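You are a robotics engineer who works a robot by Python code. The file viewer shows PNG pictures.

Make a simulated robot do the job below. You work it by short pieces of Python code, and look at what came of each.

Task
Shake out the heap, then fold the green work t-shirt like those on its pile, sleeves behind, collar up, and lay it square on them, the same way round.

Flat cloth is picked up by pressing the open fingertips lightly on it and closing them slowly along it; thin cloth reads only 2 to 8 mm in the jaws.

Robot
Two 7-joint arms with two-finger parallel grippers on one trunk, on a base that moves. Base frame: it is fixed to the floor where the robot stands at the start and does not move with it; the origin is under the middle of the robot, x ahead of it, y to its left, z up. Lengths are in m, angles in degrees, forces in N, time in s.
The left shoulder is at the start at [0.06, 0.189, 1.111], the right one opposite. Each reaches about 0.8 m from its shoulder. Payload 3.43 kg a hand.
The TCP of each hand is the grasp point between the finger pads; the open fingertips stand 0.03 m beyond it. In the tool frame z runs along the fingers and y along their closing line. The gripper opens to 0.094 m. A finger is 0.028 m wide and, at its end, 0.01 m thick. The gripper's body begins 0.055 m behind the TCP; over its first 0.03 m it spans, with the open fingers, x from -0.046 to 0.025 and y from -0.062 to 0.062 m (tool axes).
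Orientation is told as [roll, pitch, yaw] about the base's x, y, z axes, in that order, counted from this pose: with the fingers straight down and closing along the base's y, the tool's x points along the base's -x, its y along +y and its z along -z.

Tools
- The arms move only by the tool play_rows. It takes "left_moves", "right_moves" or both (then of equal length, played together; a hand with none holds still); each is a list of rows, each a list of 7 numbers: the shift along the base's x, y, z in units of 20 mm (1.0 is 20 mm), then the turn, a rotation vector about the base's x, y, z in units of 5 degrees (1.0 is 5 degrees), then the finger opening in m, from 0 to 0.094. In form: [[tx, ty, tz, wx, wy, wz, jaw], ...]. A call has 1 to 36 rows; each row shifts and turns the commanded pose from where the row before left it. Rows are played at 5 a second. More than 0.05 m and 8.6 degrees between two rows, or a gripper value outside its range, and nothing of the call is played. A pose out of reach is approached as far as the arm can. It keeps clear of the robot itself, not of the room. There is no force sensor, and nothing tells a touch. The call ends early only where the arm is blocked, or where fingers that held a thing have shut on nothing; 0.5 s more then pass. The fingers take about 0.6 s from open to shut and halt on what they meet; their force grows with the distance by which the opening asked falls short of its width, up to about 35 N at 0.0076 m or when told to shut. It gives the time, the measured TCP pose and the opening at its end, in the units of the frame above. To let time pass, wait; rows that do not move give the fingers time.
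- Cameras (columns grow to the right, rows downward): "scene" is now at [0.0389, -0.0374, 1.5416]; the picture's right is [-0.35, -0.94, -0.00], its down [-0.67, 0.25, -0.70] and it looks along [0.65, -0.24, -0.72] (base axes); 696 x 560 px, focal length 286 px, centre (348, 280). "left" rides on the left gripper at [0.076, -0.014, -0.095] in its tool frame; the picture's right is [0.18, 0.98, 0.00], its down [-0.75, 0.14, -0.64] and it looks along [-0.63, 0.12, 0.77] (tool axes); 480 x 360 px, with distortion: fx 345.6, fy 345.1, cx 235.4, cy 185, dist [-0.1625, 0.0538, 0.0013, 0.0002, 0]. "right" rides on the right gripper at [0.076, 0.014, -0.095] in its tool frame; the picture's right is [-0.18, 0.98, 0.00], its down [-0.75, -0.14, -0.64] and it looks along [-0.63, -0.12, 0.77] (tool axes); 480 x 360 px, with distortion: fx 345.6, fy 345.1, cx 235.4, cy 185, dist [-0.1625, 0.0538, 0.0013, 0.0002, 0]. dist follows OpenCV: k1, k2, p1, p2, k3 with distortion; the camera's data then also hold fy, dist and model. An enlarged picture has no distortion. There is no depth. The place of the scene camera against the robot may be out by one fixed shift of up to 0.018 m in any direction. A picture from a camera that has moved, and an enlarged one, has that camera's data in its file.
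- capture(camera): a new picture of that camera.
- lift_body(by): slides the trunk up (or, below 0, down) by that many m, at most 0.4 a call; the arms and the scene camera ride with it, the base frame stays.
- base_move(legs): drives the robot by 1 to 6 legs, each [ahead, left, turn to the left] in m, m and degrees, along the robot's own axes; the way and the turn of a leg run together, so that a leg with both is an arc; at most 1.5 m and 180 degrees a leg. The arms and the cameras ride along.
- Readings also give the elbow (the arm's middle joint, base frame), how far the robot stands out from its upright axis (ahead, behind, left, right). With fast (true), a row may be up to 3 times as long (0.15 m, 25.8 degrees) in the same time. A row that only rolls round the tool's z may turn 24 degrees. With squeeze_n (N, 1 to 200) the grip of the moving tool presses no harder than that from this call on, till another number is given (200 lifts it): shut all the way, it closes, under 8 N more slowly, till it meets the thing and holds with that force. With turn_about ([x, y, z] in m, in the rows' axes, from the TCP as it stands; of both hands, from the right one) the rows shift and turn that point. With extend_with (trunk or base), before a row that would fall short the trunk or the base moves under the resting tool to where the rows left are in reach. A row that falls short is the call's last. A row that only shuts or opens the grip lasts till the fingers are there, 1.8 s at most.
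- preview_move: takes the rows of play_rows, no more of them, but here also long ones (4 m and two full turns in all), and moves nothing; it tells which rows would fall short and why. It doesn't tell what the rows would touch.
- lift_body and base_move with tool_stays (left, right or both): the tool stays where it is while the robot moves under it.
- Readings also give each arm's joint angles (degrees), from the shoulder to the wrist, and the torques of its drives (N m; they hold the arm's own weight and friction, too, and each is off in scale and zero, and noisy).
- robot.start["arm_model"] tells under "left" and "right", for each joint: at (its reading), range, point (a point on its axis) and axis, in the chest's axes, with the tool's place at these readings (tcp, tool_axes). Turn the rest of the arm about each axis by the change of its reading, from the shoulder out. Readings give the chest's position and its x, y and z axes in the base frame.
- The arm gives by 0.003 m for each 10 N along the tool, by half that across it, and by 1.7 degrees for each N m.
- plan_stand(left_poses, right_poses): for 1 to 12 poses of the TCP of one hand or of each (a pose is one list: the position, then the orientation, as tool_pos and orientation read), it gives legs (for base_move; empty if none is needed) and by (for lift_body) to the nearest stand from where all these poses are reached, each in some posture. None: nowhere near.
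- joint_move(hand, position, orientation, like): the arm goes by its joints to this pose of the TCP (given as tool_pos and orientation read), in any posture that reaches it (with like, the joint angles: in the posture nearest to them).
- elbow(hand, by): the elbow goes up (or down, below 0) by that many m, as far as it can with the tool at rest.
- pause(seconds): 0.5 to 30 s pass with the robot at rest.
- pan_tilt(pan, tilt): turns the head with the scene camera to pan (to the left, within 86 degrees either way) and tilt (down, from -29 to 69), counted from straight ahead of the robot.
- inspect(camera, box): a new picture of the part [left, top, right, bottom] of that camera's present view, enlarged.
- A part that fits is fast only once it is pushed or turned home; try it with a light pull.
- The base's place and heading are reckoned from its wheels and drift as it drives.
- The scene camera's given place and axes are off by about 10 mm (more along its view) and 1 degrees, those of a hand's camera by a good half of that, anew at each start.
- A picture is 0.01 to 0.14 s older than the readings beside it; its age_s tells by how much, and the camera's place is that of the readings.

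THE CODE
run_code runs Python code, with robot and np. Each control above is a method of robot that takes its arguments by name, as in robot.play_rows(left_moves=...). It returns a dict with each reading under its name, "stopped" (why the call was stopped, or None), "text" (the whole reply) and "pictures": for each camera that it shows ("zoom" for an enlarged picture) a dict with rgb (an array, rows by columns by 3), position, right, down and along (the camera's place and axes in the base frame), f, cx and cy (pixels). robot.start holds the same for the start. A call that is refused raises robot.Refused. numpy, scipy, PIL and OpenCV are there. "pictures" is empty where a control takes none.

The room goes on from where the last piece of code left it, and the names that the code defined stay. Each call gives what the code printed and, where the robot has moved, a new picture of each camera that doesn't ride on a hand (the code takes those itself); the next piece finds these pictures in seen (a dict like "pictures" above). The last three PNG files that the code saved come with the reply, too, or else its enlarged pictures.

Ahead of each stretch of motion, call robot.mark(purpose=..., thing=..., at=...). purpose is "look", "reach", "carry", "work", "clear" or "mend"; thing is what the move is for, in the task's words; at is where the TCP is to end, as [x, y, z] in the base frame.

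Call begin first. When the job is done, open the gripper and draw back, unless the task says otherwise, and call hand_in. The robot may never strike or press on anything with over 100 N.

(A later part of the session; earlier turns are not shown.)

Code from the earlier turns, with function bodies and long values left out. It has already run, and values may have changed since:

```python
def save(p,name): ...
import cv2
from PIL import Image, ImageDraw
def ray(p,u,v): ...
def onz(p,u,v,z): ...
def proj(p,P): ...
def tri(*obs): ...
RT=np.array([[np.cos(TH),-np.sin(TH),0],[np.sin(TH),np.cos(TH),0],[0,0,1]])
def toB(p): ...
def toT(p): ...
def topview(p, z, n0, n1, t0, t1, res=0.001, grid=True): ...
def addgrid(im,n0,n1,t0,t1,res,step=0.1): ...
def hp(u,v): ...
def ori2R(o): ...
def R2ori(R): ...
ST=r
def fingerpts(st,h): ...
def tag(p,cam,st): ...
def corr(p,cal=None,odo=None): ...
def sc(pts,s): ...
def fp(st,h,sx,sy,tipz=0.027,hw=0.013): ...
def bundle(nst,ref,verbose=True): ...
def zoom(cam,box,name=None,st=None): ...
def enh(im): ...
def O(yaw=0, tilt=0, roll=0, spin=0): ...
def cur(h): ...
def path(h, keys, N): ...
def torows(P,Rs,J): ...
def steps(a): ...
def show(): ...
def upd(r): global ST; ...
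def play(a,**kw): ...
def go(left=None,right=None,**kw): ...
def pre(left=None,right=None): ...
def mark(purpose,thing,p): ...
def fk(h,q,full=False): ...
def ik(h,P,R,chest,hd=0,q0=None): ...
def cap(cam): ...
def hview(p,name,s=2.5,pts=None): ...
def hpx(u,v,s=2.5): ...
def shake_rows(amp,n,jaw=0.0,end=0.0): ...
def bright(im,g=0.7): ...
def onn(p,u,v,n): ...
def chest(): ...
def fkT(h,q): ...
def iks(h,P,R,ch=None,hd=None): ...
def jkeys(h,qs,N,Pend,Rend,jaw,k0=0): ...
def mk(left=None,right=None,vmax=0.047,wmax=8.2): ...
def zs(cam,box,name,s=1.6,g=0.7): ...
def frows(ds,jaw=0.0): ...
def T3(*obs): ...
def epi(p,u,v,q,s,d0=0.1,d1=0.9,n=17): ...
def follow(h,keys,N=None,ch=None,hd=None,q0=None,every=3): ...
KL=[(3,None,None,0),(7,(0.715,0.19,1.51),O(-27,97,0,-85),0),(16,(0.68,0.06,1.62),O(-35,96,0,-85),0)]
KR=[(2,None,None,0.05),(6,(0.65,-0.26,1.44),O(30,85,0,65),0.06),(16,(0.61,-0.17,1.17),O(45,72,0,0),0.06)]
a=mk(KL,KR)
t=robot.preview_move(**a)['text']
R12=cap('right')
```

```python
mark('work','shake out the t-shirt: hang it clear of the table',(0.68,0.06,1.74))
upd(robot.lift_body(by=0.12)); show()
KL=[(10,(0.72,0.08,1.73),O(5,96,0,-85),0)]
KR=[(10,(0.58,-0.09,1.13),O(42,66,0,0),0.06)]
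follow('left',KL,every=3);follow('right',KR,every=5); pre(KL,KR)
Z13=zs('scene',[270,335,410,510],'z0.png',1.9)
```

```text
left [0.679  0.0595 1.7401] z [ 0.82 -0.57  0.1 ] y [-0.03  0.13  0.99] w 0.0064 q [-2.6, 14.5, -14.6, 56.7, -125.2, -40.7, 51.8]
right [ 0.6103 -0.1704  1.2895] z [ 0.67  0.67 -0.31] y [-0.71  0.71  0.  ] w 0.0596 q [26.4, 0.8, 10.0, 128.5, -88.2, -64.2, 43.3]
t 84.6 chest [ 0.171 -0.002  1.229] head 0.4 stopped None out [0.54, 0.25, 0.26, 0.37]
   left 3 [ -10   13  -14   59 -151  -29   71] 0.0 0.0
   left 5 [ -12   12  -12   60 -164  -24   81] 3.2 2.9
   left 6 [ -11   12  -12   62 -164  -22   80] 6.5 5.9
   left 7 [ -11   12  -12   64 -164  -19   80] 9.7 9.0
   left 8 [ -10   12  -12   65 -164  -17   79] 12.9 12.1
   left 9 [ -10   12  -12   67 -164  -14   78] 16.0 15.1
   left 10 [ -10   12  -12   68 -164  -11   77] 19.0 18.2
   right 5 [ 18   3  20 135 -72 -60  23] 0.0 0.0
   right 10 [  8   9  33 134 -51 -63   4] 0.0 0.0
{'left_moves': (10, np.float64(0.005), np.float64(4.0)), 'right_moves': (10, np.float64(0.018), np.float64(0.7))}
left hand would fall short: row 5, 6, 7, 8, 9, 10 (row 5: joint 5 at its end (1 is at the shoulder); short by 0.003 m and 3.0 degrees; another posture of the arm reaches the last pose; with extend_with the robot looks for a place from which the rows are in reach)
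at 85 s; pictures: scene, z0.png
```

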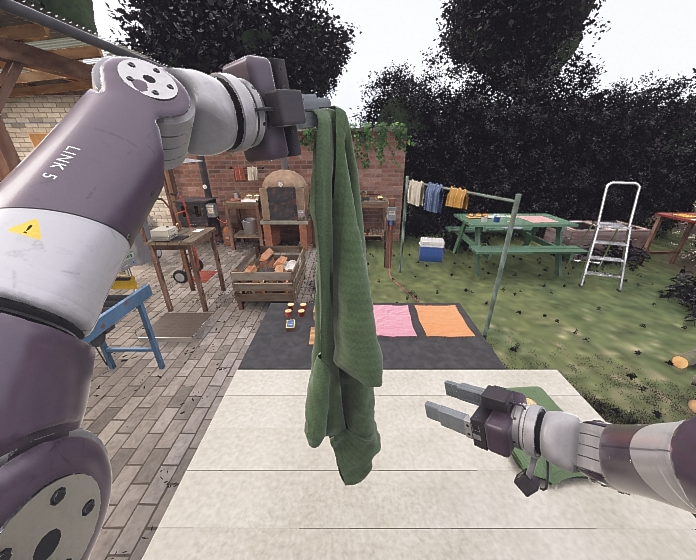

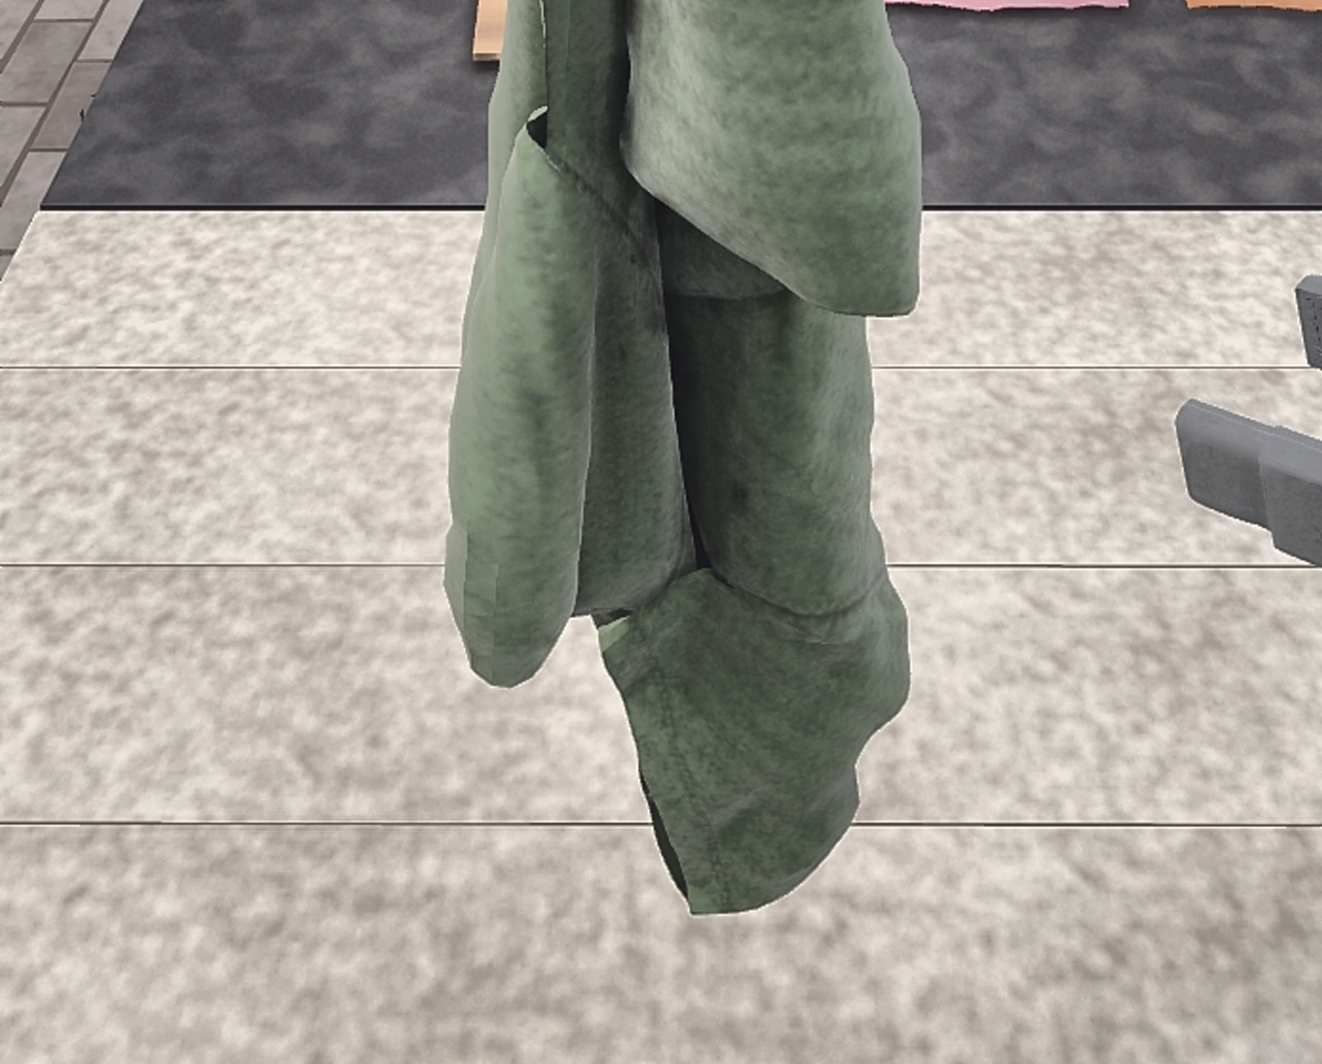

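```python
Pl,Rl=(0.73,0.06,1.72),O(18,100,0,-85)
def iks(h,P,R,ch=None,hd=None):
    if ch is None: ch,hd=chest()
    out=[]
    for j5,j6 in[(0,30),(0,-40),(80,-40),(-80,-40),(80,30),(-80,30),(-140,-40),(140,-40)]:
      for dj in(-90,0,90):
        q0=np.array(ST[h+'_joint angles'],float); q0[1:4]=[15,5,80]; q0[4]=j5;q0[5]=j6;q0[6]=np.clip(-j5+dj,-160,160)
        q,e,a=ik(h,P,R,ch,hd,q0)
        if e<1 and a<0.5:
            if not any(abs(q[4]-o[4])<25 and q[5]*o[5]>0 for o in out): out.append(q)
            break
    return out
Q=iks('left',Pl,Rl); print([np.round(q) for q in Q])
ql=[q for q in Q if q[5]>0][0]
KL=jkeys('left',[ql],14,Pl,Rl,0.0)
for k in KL[1::2]: print(np.round(k[1],3),np.round(k[2][:,2],2),np.round(k[2][:,1],2))
KR=[(14,(0.57,-0.10,1.15),O(40,62,0,0),0.06)]
pre(KL,KR)
```

```text
[array([-32.,  25.,  -6.,  39., -76.,  51., -29.])]
[0.688 0.051 1.777] [ 0.81 -0.51  0.3 ] [-0.25  0.17  0.95]
[0.695 0.051 1.804] [ 0.8  -0.39  0.45] [-0.41  0.2   0.89]
[0.702 0.057 1.817] [ 0.81 -0.24  0.54] [-0.5   0.19  0.84]
[0.711 0.065 1.815] [ 0.83 -0.08  0.55] [-0.53  0.16  0.83]
[0.721 0.07  1.796] [0.87 0.08 0.49] [-0.49  0.12  0.86]
[0.728 0.069 1.764] [0.91 0.21 0.36] [-0.38  0.07  0.92]
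[0.73 0.06 1.72] [0.94 0.3  0.17] [-0.19  0.03  0.98]
{'left_moves': (14, np.float64(0.024), np.float64(6.8)), 'right_moves': (14, np.float64(0.012), np.float64(0.8))}
every row is in reach
at 85 s; pictures: scene
```

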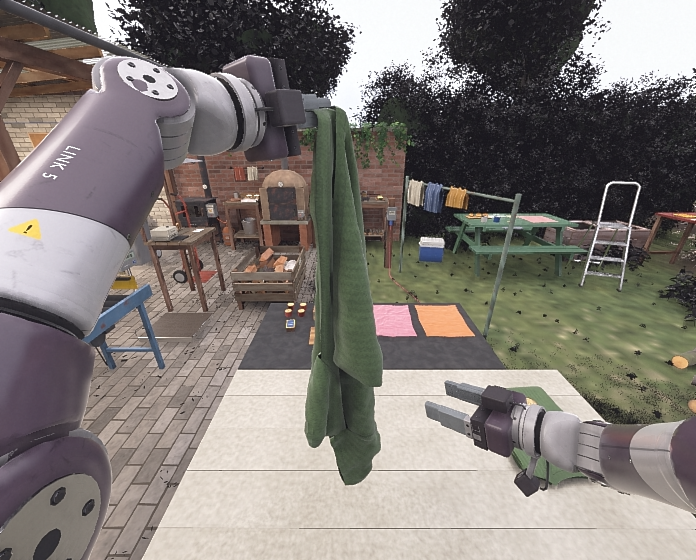

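```python
mark('reach','shoulder of the t-shirt on the held side',(0.65,0.0,1.12))
go(KL,KR); show()
Z13=zs('scene',[270,325,410,490],'z0.png',1.9)
R13=cap('right'); R13['rgb']=bright(R13['rgb'],0.7); hview(R13,'r.png')
```

```text
left [0.7302 0.0615 1.7209] z [0.94 0.3  0.18] y [-0.19  0.03  0.98] w 0.0064 q [-31.7, 27.5, -12.7, 43.6, -76.2, 50.3, -27.5]
right [ 0.5697 -0.0997  1.1498] z [ 0.67  0.57 -0.47] y [-0.64  0.76 -0.  ] w 0.0596 q [7.6, 1.5, 29.3, 138.2, -52.8, -54.7, 9.9]
t 89.3 chest [ 0.172 -0.002  1.229] head 0.4 stopped None out [0.6, 0.25, 0.28, 0.28]
at 91 s; pictures: scene, z0.png, r.png
```

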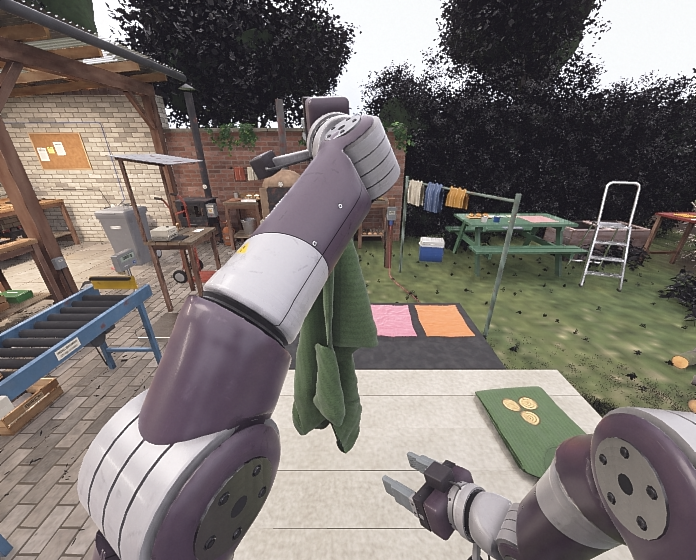

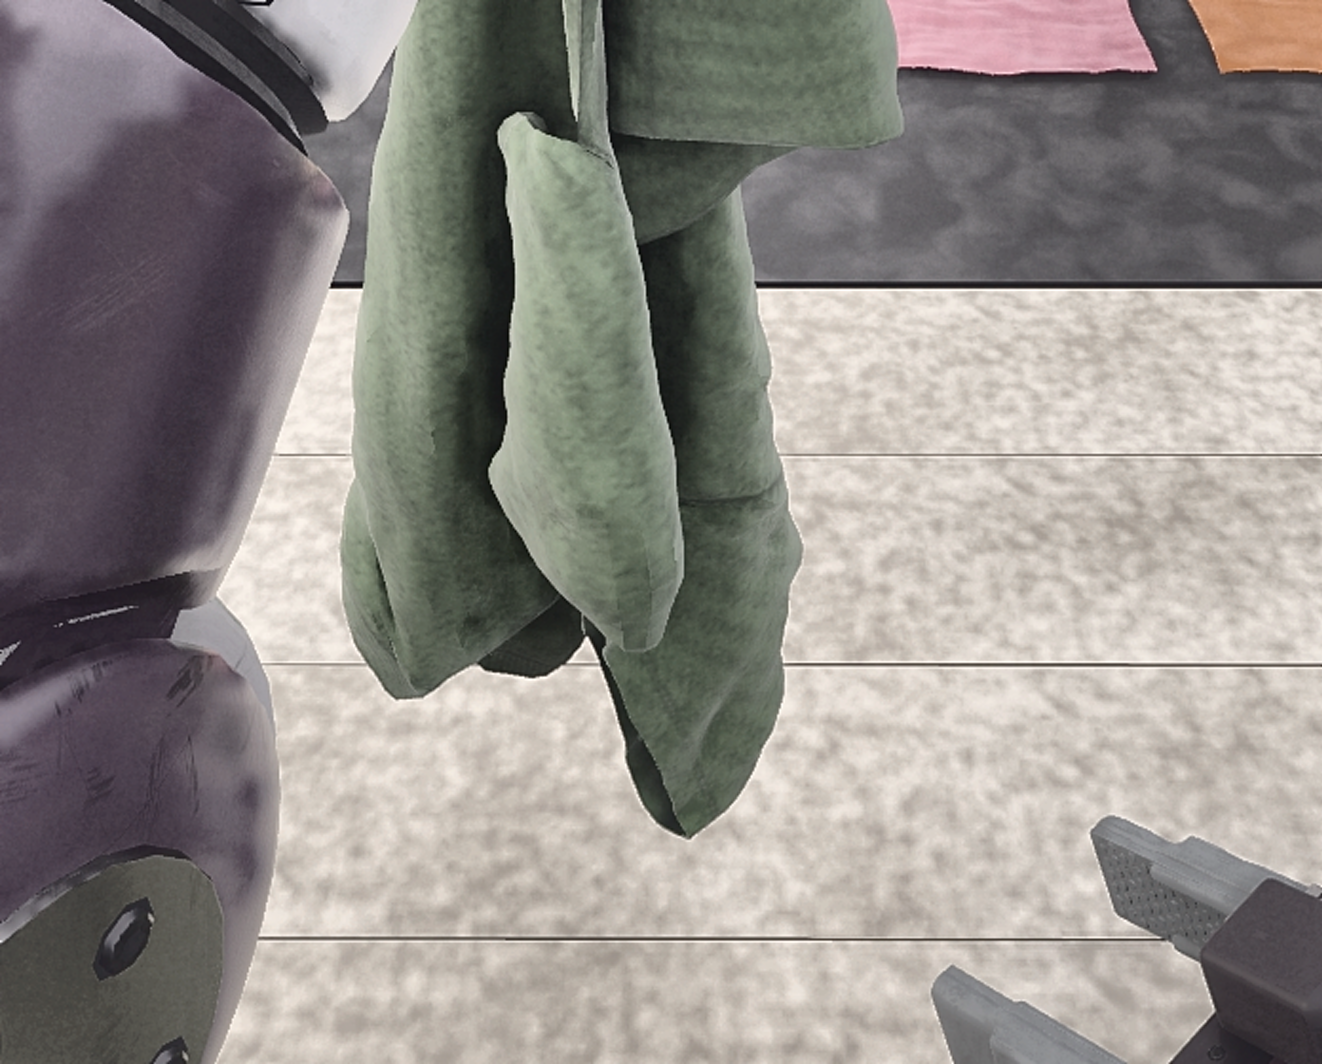

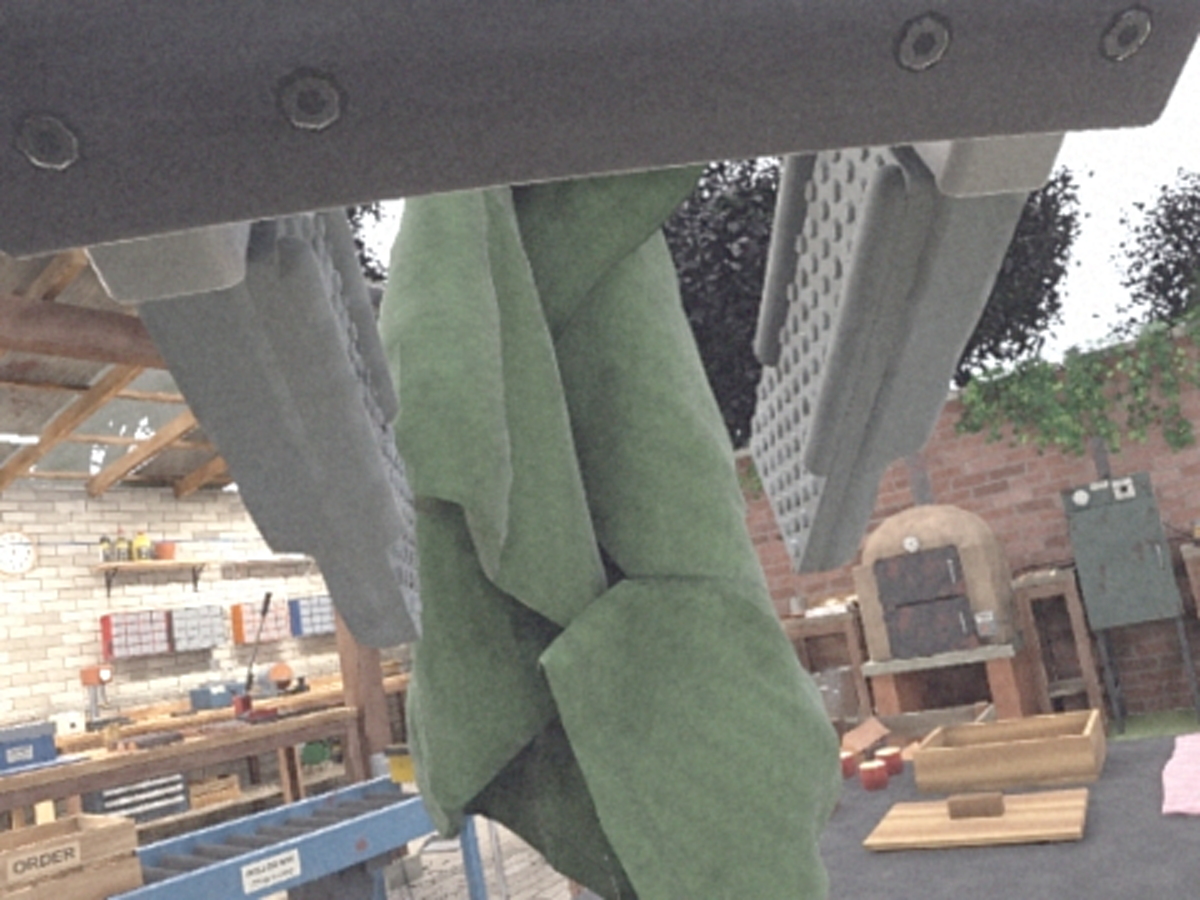

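```python
Z13=zs('scene',[285,335,385,460],'z0.png',1.9); ZR=zs('right',[200,20,350,290],'z1.png',2.8,0.6)
R13=cap('right')
Z13b=zoom('scene',[270,325,410,490])
for nm,(u,v),(a_,b_) in [('cuff top',(490,470),(415,495)),('lobe',(640,650),(495,582)),('neck',(405,697),(447,836)),('cuffA low',(590,630),(541,660)),('shoulder?',(560,603),(562,625)),('armpitA',(683,500),(625,577))]:
    print(nm,T3((Z13b,u/1.9,v/1.9),(R13,*hpx(a_,b_))))
print(toT(Z13b['position']))
```

```text
cuff top (array([0.715, 0.093, 1.184]), array([0.0026, 0.0026]))
lobe (array([0.685, 0.035, 1.138]), array([0.0034, 0.0034]))
neck (array([0.741, 0.135, 1.036]), array([0., 0.]))
cuffA low (array([0.72 , 0.054, 1.107]), array([0.0061, 0.0061]))
shoulder? (array([0.732, 0.06 , 1.115]), array([0.0138, 0.0138]))
armpitA (array([0.749, 0.024, 1.135]), array([0.0006, 0.0006]))
[0.24185004 0.0088334  1.69780086]
at 93 s; pictures: z0.png, z1.png
```

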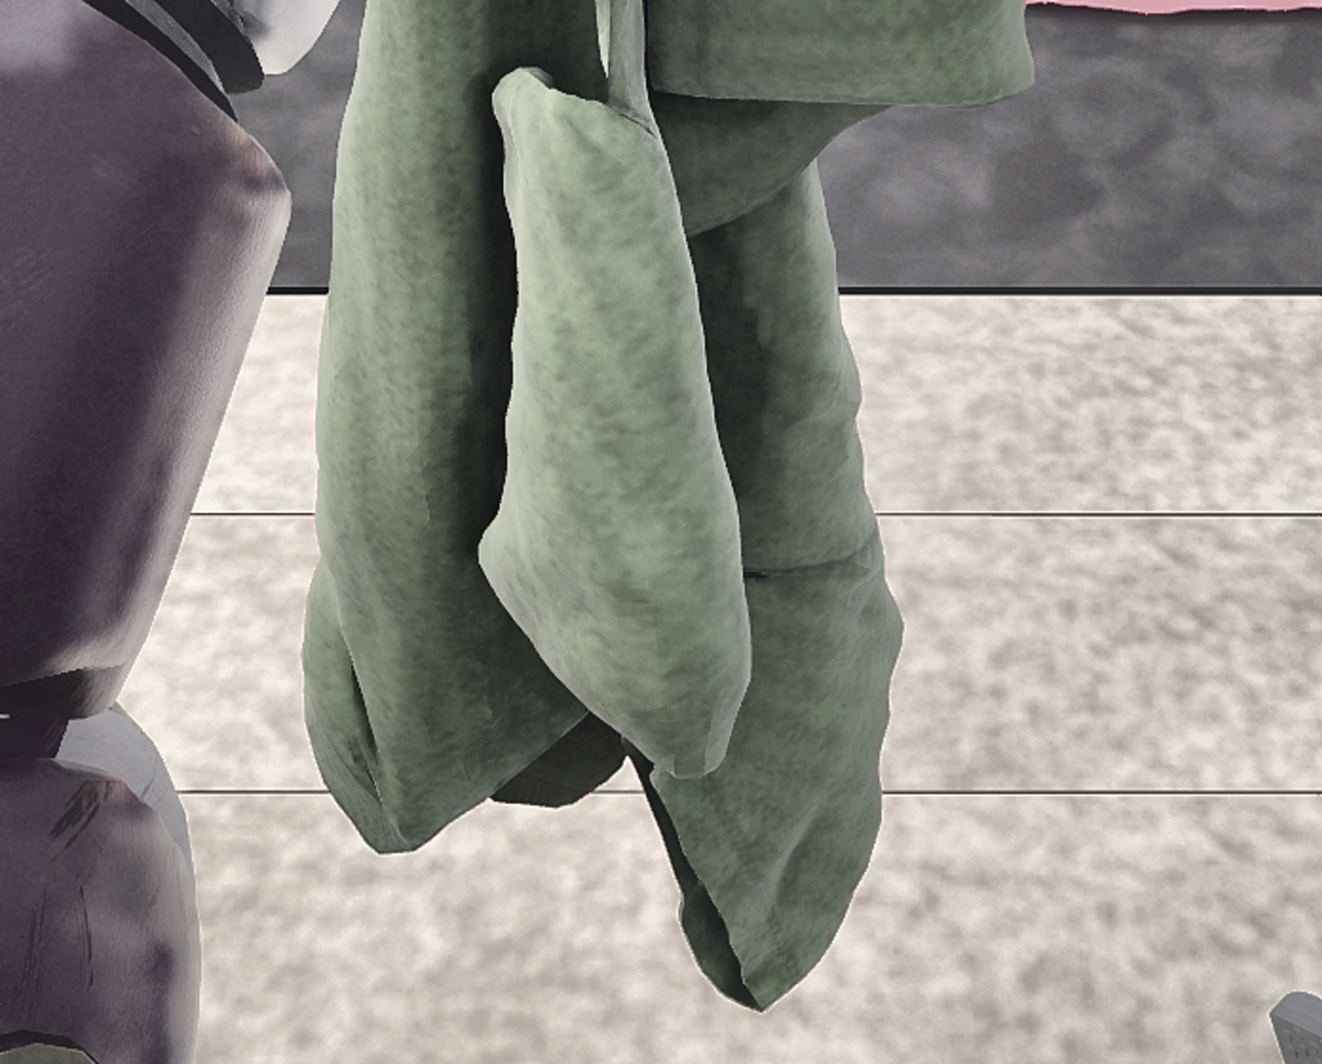

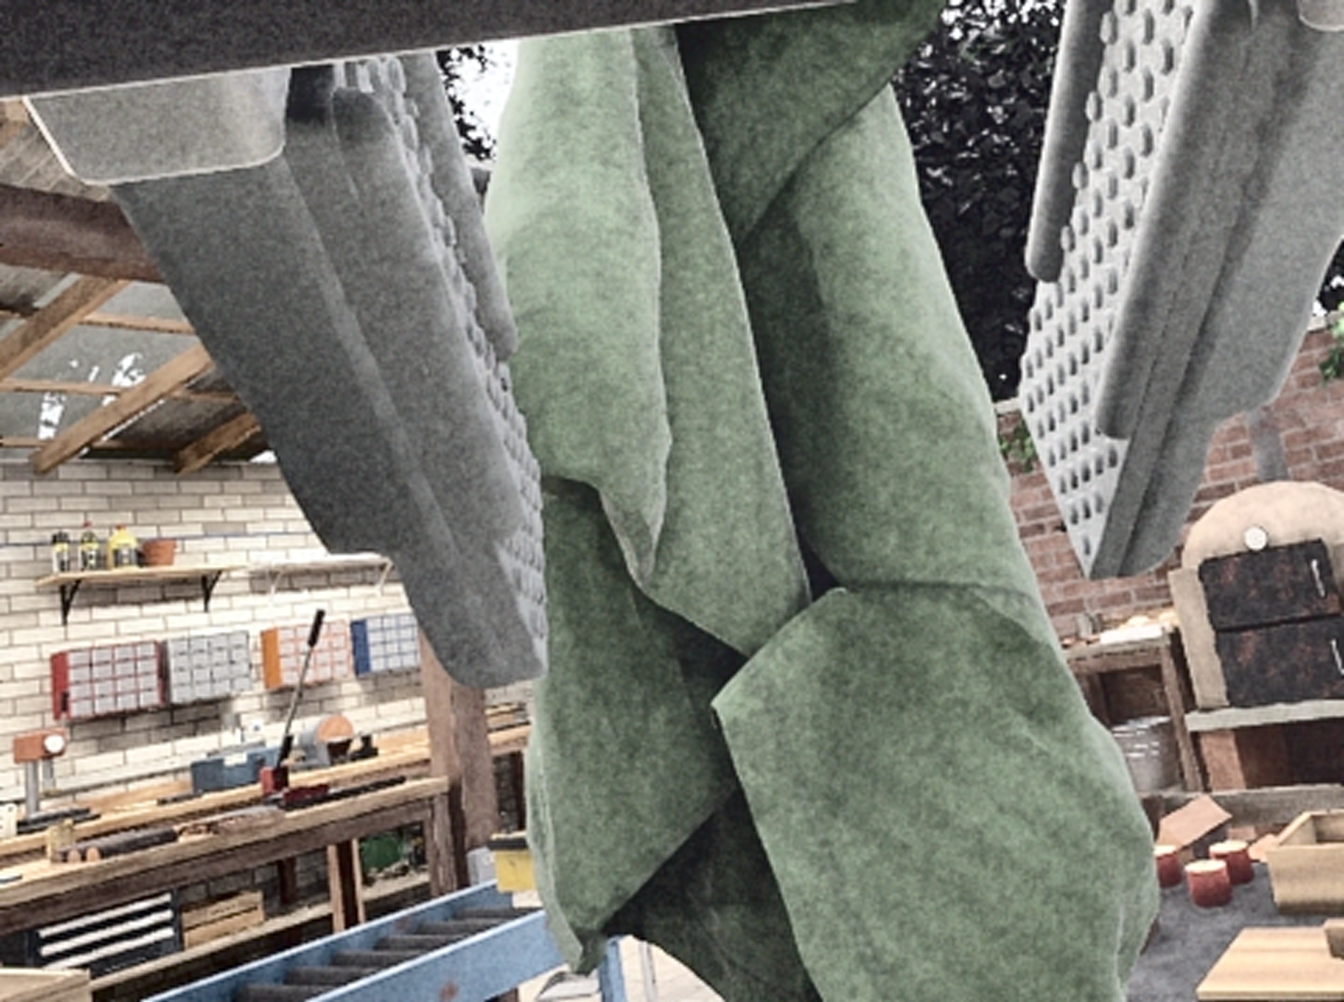

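```python
Rg=O(38,80,0,0); Pg=np.array([0.682,0.031,1.160]); Pp=Pg-0.055*Rg[:,2]
KR=[(6,Pp,Rg,0.056)]
a=mk(None,KR); print(steps(a)); t=robot.preview_move(**a)['text']; print(t)
if t.startswith('every'):
    mark('reach','sleeve of the t-shirt on the held side',Pg)
    play(a); show()
    R14=cap('right'); R14['rgb']=bright(R14['rgb'],0.7); hview(R14,'r.png',pts=[(0.685,0.035,1.138),Pg])
    Z14=zs('scene',[285,355,385,460],'z0.png',1.6)
```

```text
{'right_moves': (6, np.float64(0.02), np.float64(3.1))}
every row is in reach
left [0.7304 0.0624 1.7208] z [0.94 0.3  0.18] y [-0.2   0.03  0.98] w 0.0064 q [-31.7, 27.4, -12.7, 43.7, -76.3, 50.4, -27.5]
right [ 0.6394 -0.0012  1.1696] z [ 0.77  0.61 -0.18] y [-0.62  0.79  0.  ] w 0.0566 q [-14.2, 11.7, 35.7, 122.0, -24.8, -70.3, 4.5]
t 94.3 chest [ 1.720e-01 -1.000e-03  1.229e+00] head 0.4 stopped None out [0.6, 0.25, 0.28, 0.27]
at 95 s; pictures: scene, r.png, z0.png
```

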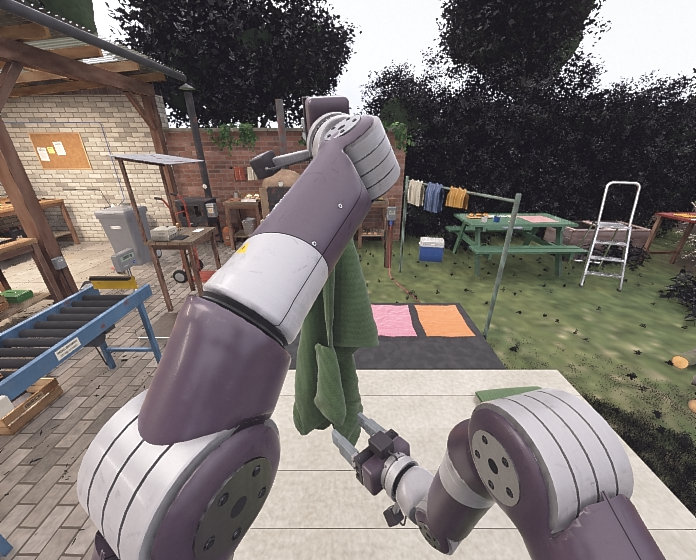

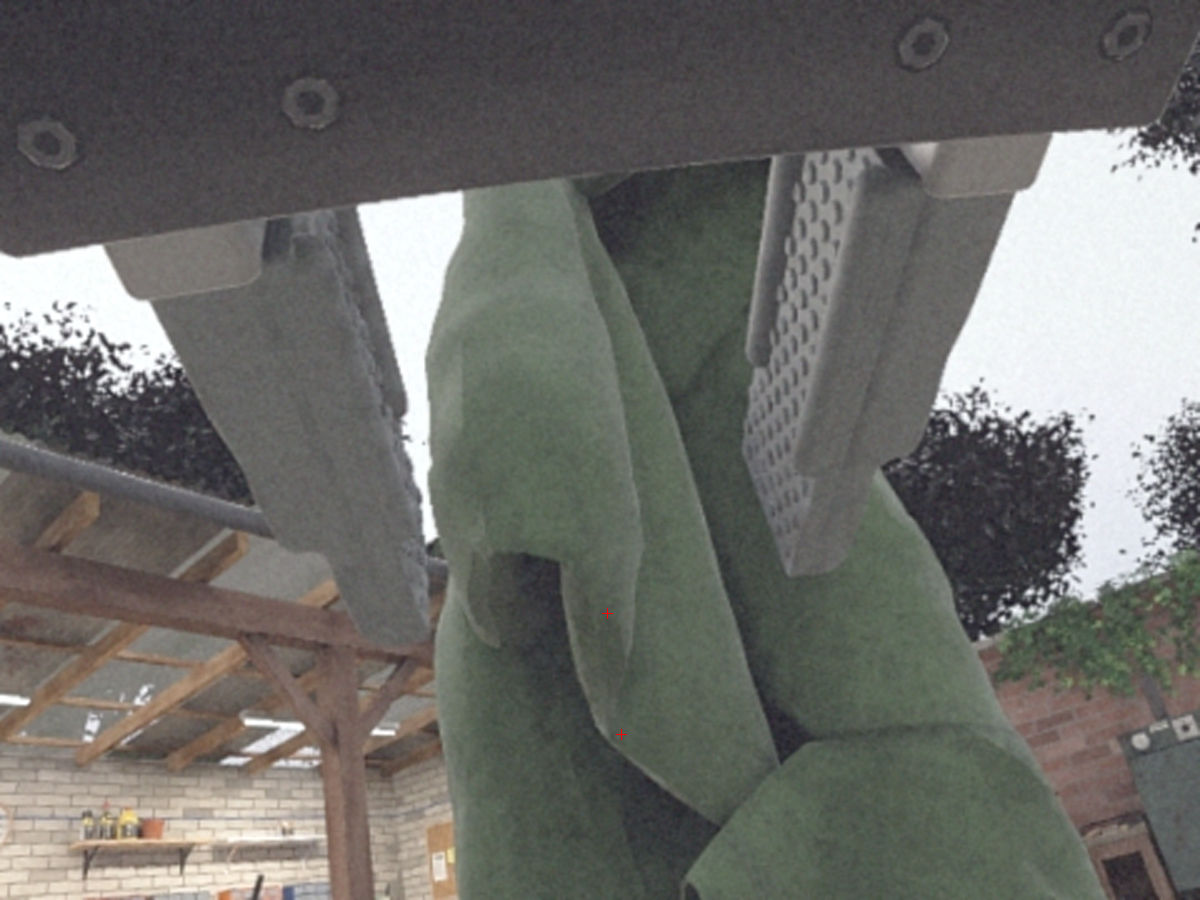

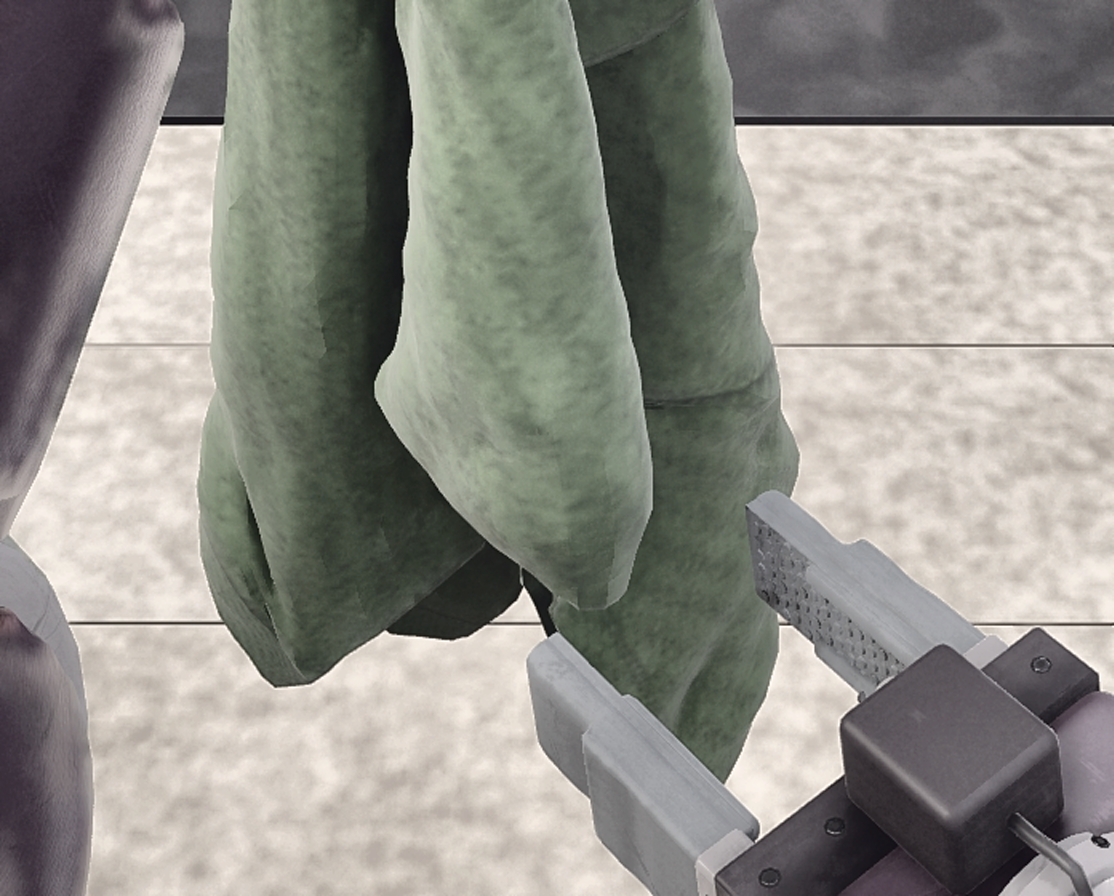

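```python
for nm,o in [('crest',[(R14,*hpx(560,560)),(R13,*hpx(462,505))]),('crest3',[(R14,*hpx(560,560)),(R13,*hpx(462,505)),(Z14,590/1.6,608/1.6)]),('low',[(R14,*hpx(610,737)),(R13,*hpx(495,582))]),
 ('cufftop',[(R14,*hpx(497,645)),(Z14,376/1.6,390/1.6)]),('k',[(R14,*hpx(640,545)),(R13,*hpx(510,475))]),('cuffA',[(R14,*hpx(684,880)),(R13,*hpx(541,660))]),('pitA',[(R14,*hpx(808,742)),(R13,*hpx(625,577))])]:
    print(nm,T3(*o))
```

```text
crest (array([0.667, 0.027, 1.165]), array([0.0022, 0.0022]))
crest3 (array([0.665, 0.028, 1.164]), array([0.0021, 0.0045, 0.0054]))
low (array([0.706, 0.052, 1.141]), array([0.0011, 0.0011]))
cufftop (array([0.717, 0.09 , 1.176]), array([0.0004, 0.0004]))
k (array([0.697, 0.029, 1.176]), array([0.0008, 0.0008]))
cuffA (array([0.732, 0.058, 1.11 ]), array([0.001, 0.001]))
pitA (array([0.761, 0.031, 1.136]), array([0.0005, 0.0005]))
at 95 s; pictures: none, as the robot has not moved
```

```python
Pg=np.array([0.672,0.029,1.176])
go(right=[(3,Pg,Rg,0.056)])
go(right=[(1,None,None,0.0)])
show()
R15=cap('right'); R15['rgb']=bright(R15['rgb'],0.7); hview(R15,'r.png',2)
Z14=zs('scene',[285,355,385,460],'z0.png',1.4)
```

```text
left [0.7303 0.0621 1.7205] z [0.94 0.3  0.18] y [-0.19  0.03  0.98] w 0.0064 q [-31.7, 27.4, -12.7, 43.9, -76.4, 50.3, -27.3]
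right [0.6718 0.0279 1.1761] z [ 0.78  0.61 -0.17] y [-0.62  0.79 -0.  ] w 0.0071 q [-18.2, 15.7, 32.6, 115.0, -21.6, -64.6, 6.0]
t 96.8 chest [ 1.720e-01 -1.000e-03  1.229e+00] head 0.4 stopped None out [0.6, 0.25, 0.28, 0.27]
at 98 s; pictures: scene, r.png, z0.png
```

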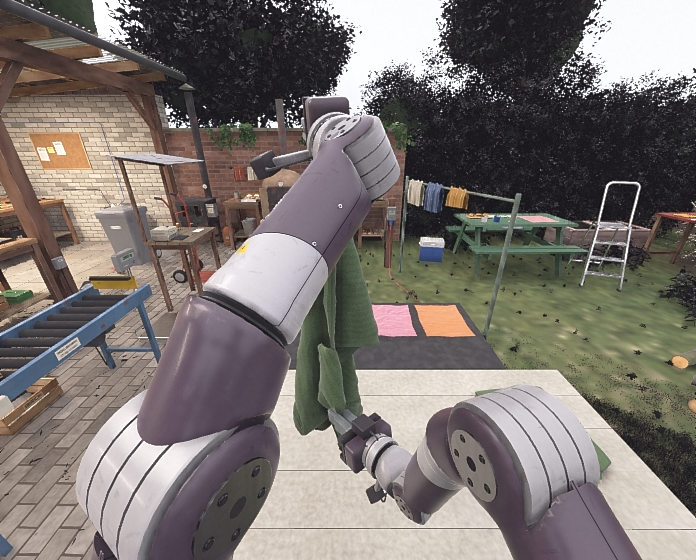

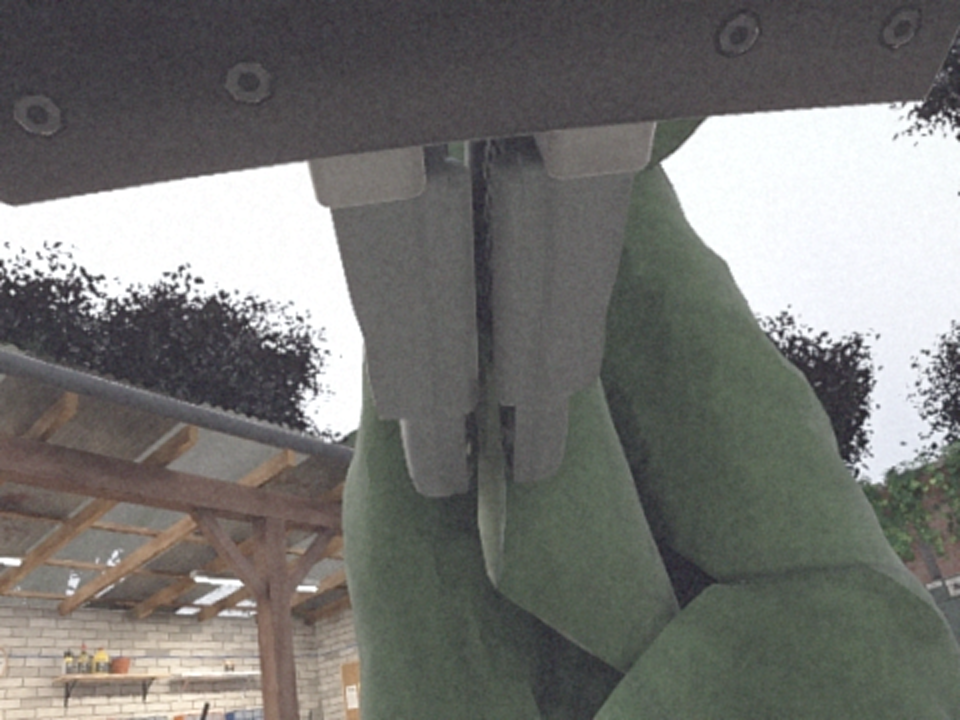

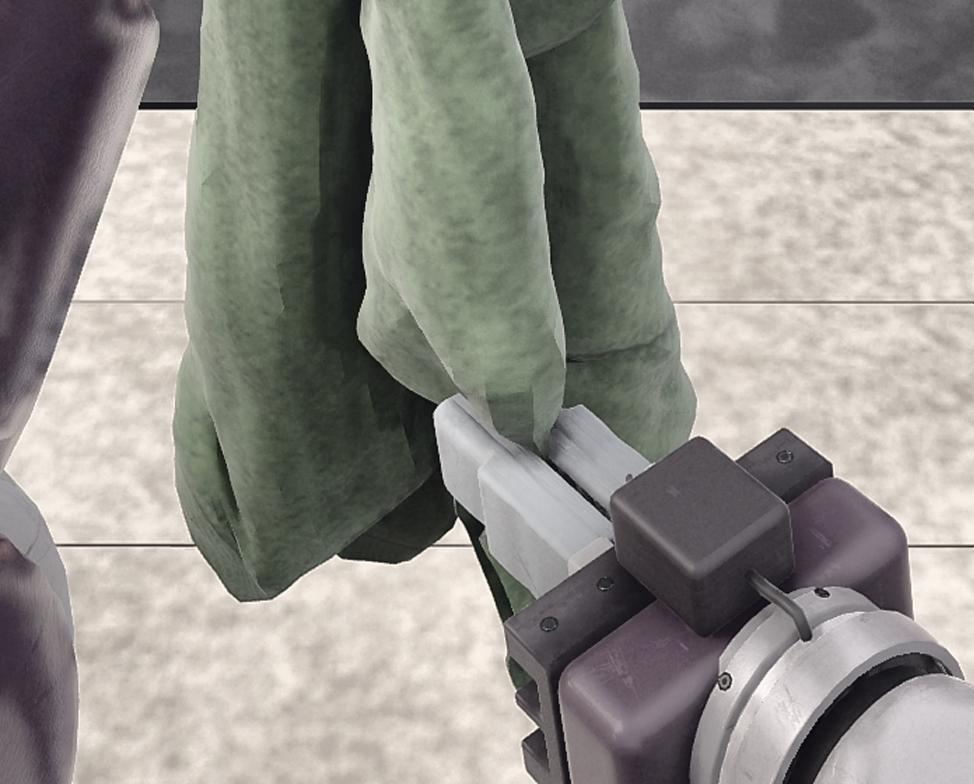

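```python
PL,RL=(0.78,0.285,1.53),O(0,72,0,-90); PR,RR=(0.78,-0.245,1.53),O(0,72,0,90)
ql=[q for q in iks('left',PL,RL) if q[5]>0][0]; qr=[q for q in iks('right',PR,RR) if q[5]>0][0]; print(np.round(ql),np.round(qr))
KL=jkeys('left',[ql],18,PL,RL,0.0); KR=jkeys('right',[qr],18,PR,RR,0.0)
for a_,b_ in list(zip(KL,KR))[1::2]: print(np.round(a_[1],3),np.round(b_[1],3),np.round(b_[2][:,2],2),round(np.linalg.norm(a_[1]-b_[1]),3))
pre(KL,KR)
```

```text
[  15.   11.    3.   70.   31.   28. -123.] [  10.    9.    2.   74.   21.   25. -112.]
[0.754 0.082 1.684] [ 0.721 -0.006  1.203] [ 0.86  0.48 -0.19] 0.49
[0.771 0.103 1.65 ] [ 0.76  -0.044  1.235] [ 0.91  0.35 -0.2 ] 0.44
[0.783 0.125 1.619] [ 0.79  -0.083  1.271] [ 0.95  0.23 -0.22] 0.405
[0.789 0.147 1.592] [ 0.81  -0.123  1.31 ] [ 0.96  0.12 -0.24] 0.39
[0.792 0.169 1.57 ] [ 0.82  -0.159  1.352] [ 0.97  0.04 -0.26] 0.396
[0.793 0.194 1.554] [ 0.821 -0.19   1.394] [ 0.96 -0.01 -0.28] 0.417
[0.791 0.221 1.542] [ 0.815 -0.216  1.439] [ 0.95 -0.03 -0.3 ] 0.449
[0.787 0.251 1.535] [ 0.801 -0.234  1.484] [ 0.95 -0.03 -0.31] 0.488
[0.78  0.285 1.53 ] [ 0.78  -0.245  1.53 ] [ 0.95  0.   -0.31] 0.53
{'left_moves': (18, np.float64(0.025), np.float64(5.1)), 'right_moves': (18, np.float64(0.033), np.float64(7.9))}
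every row is in reach
at 101 s; pictures: scene
```

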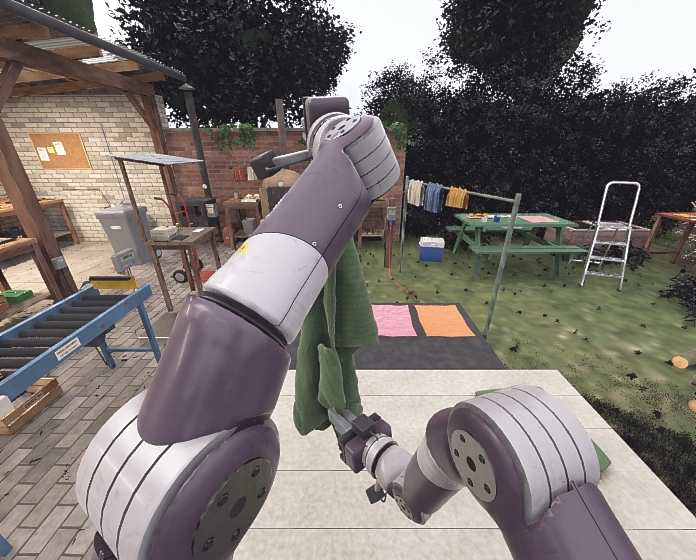

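```python
KR=[(k,p+np.array([-0.05,-0.01,0])*np.sin(np.pi*k/18),R,j) for k,p,R,j in KR]
a=mk(KL,KR); t=robot.preview_move(**a)['text']; print(t)
if t.startswith('every'):
    mark('work','shake out the t-shirt: spread it between the hands',PR)
    play(a); show()
    Z15=zs('scene',[160,190,540,500],'z0.png',1.9)
```

```text
right hand would fall short: row 14 (row 14: the arm can't take that pose from this posture; short by 0.009 m and 1.0 degrees; another posture of the arm reaches the last pose; with extend_with the robot looks for a place from which the rows are in reach)
at 104 s; pictures: scene
```

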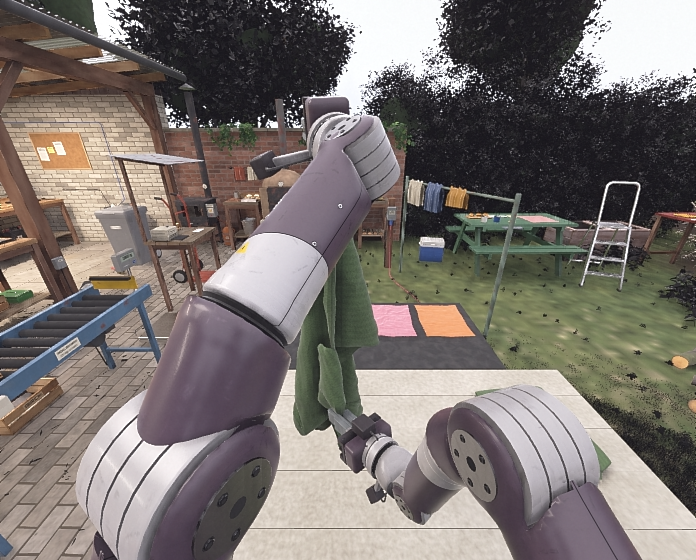

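```python
KR=jkeys('right',[qr],18,PR,RR,0.0)
KR=[(k,p+np.array([-0.04,-0.01,0])*(np.sin(np.pi*k/10) if k<10 else 0),R,j) for k,p,R,j in KR]
a=mk(KL,KR); t=robot.preview_move(**a)['text']; print(t)
if t.startswith('every'):
    mark('work','shake out the t-shirt: spread it between the hands',PR)
    play(a); show()
    Z15=zs('scene',[160,190,540,500],'z0.png',1.9)
```

```text
every row is in reach
left [0.7789 0.2844 1.5304] z [ 0.95 -0.   -0.31] y [ 0.31 -0.    0.95] w 0.0067 q [15.1, 12.8, -1.9, 73.2, 32.1, 28.2, -124.0]
right [ 0.7795 -0.2447  1.5299] z [ 0.95  0.   -0.31] y [-0.31 -0.   -0.95] w 0.0069 q [9.2, 9.3, 1.6, 73.8, 21.1, 24.9, -112.2]
t 112.2 chest [ 1.720e-01 -1.000e-03  1.229e+00] head 0.4 stopped None out [0.64, 0.25, 0.39, 0.35]
at 113 s; pictures: scene, z0.png
```

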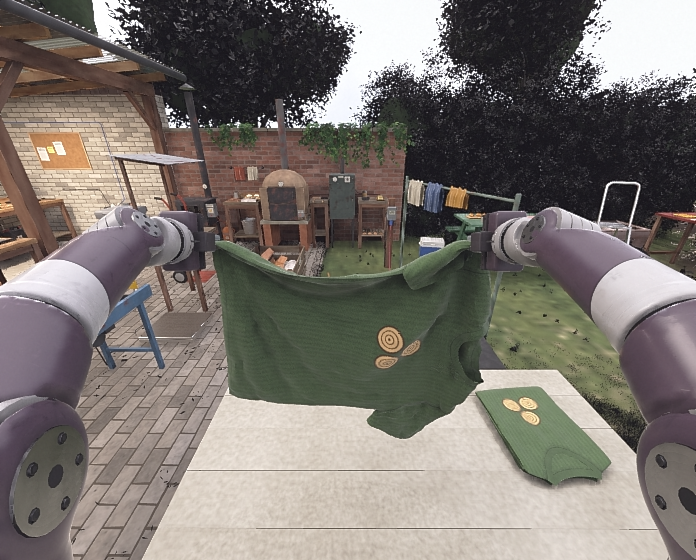

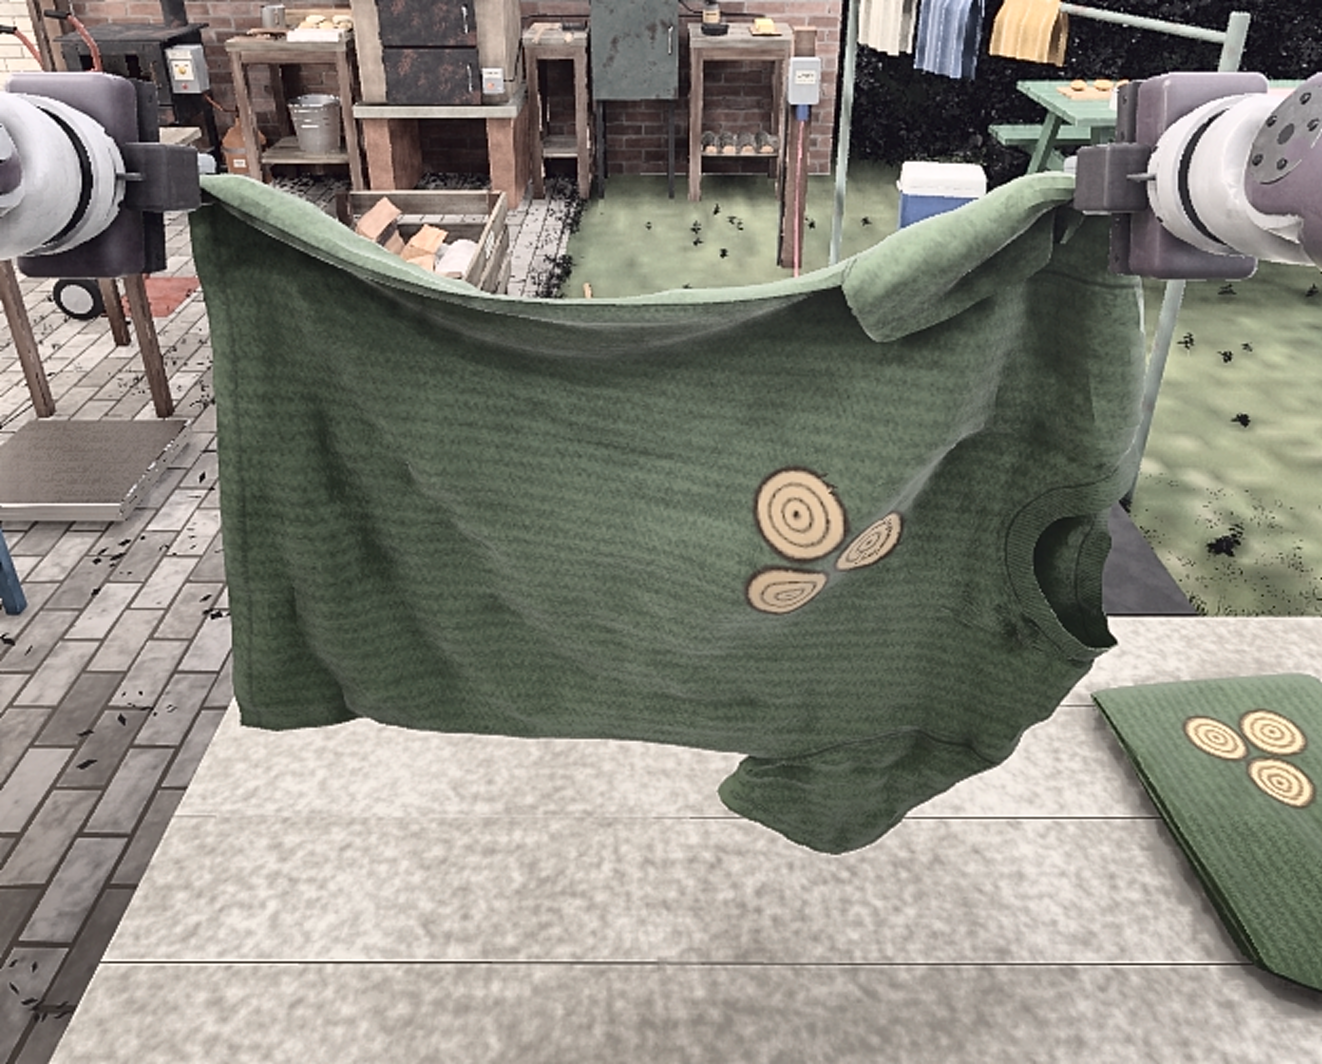

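```python
def frontview(p,n,t0,t1,z0,z1,res=0.001):
    zs_=np.arange(z1,z0,-res); ts=np.arange(t1,t0,-res); Zz,T=np.meshgrid(zs_,ts,indexing='ij')
    P=np.stack([np.full_like(T,n),T,Zz],-1).reshape(-1,3)@RT.T
    uv=proj(p,P).reshape(T.shape+(2,)).astype(np.float32)
    return addgrid(cv2.remap(np.ascontiguousarray(p['rgb']),uv[...,0],uv[...,1],cv2.INTER_CUBIC),z0,z1,t0,t1,res)
Z15=zoom('scene',[190,210,520,470]); Z15['rgb']=bright(Z15['rgb'])
Image.fromarray(frontview(Z15,0.81,-0.45,0.4,0.85,1.62,0.0008)).save('f.png')
L16=cap('left'); R16=cap('right')
Image.fromarray(cv2.resize(np.hstack([np.rot90(bright(L16['rgb']),-1),np.rot90(bright(R16['rgb']),1)]),None,fx=1.8,fy=1.8,interpolation=cv2.INTER_CUBIC)).save('h.png')
```

```text
at 114 s; pictures: f.png, h.png
```

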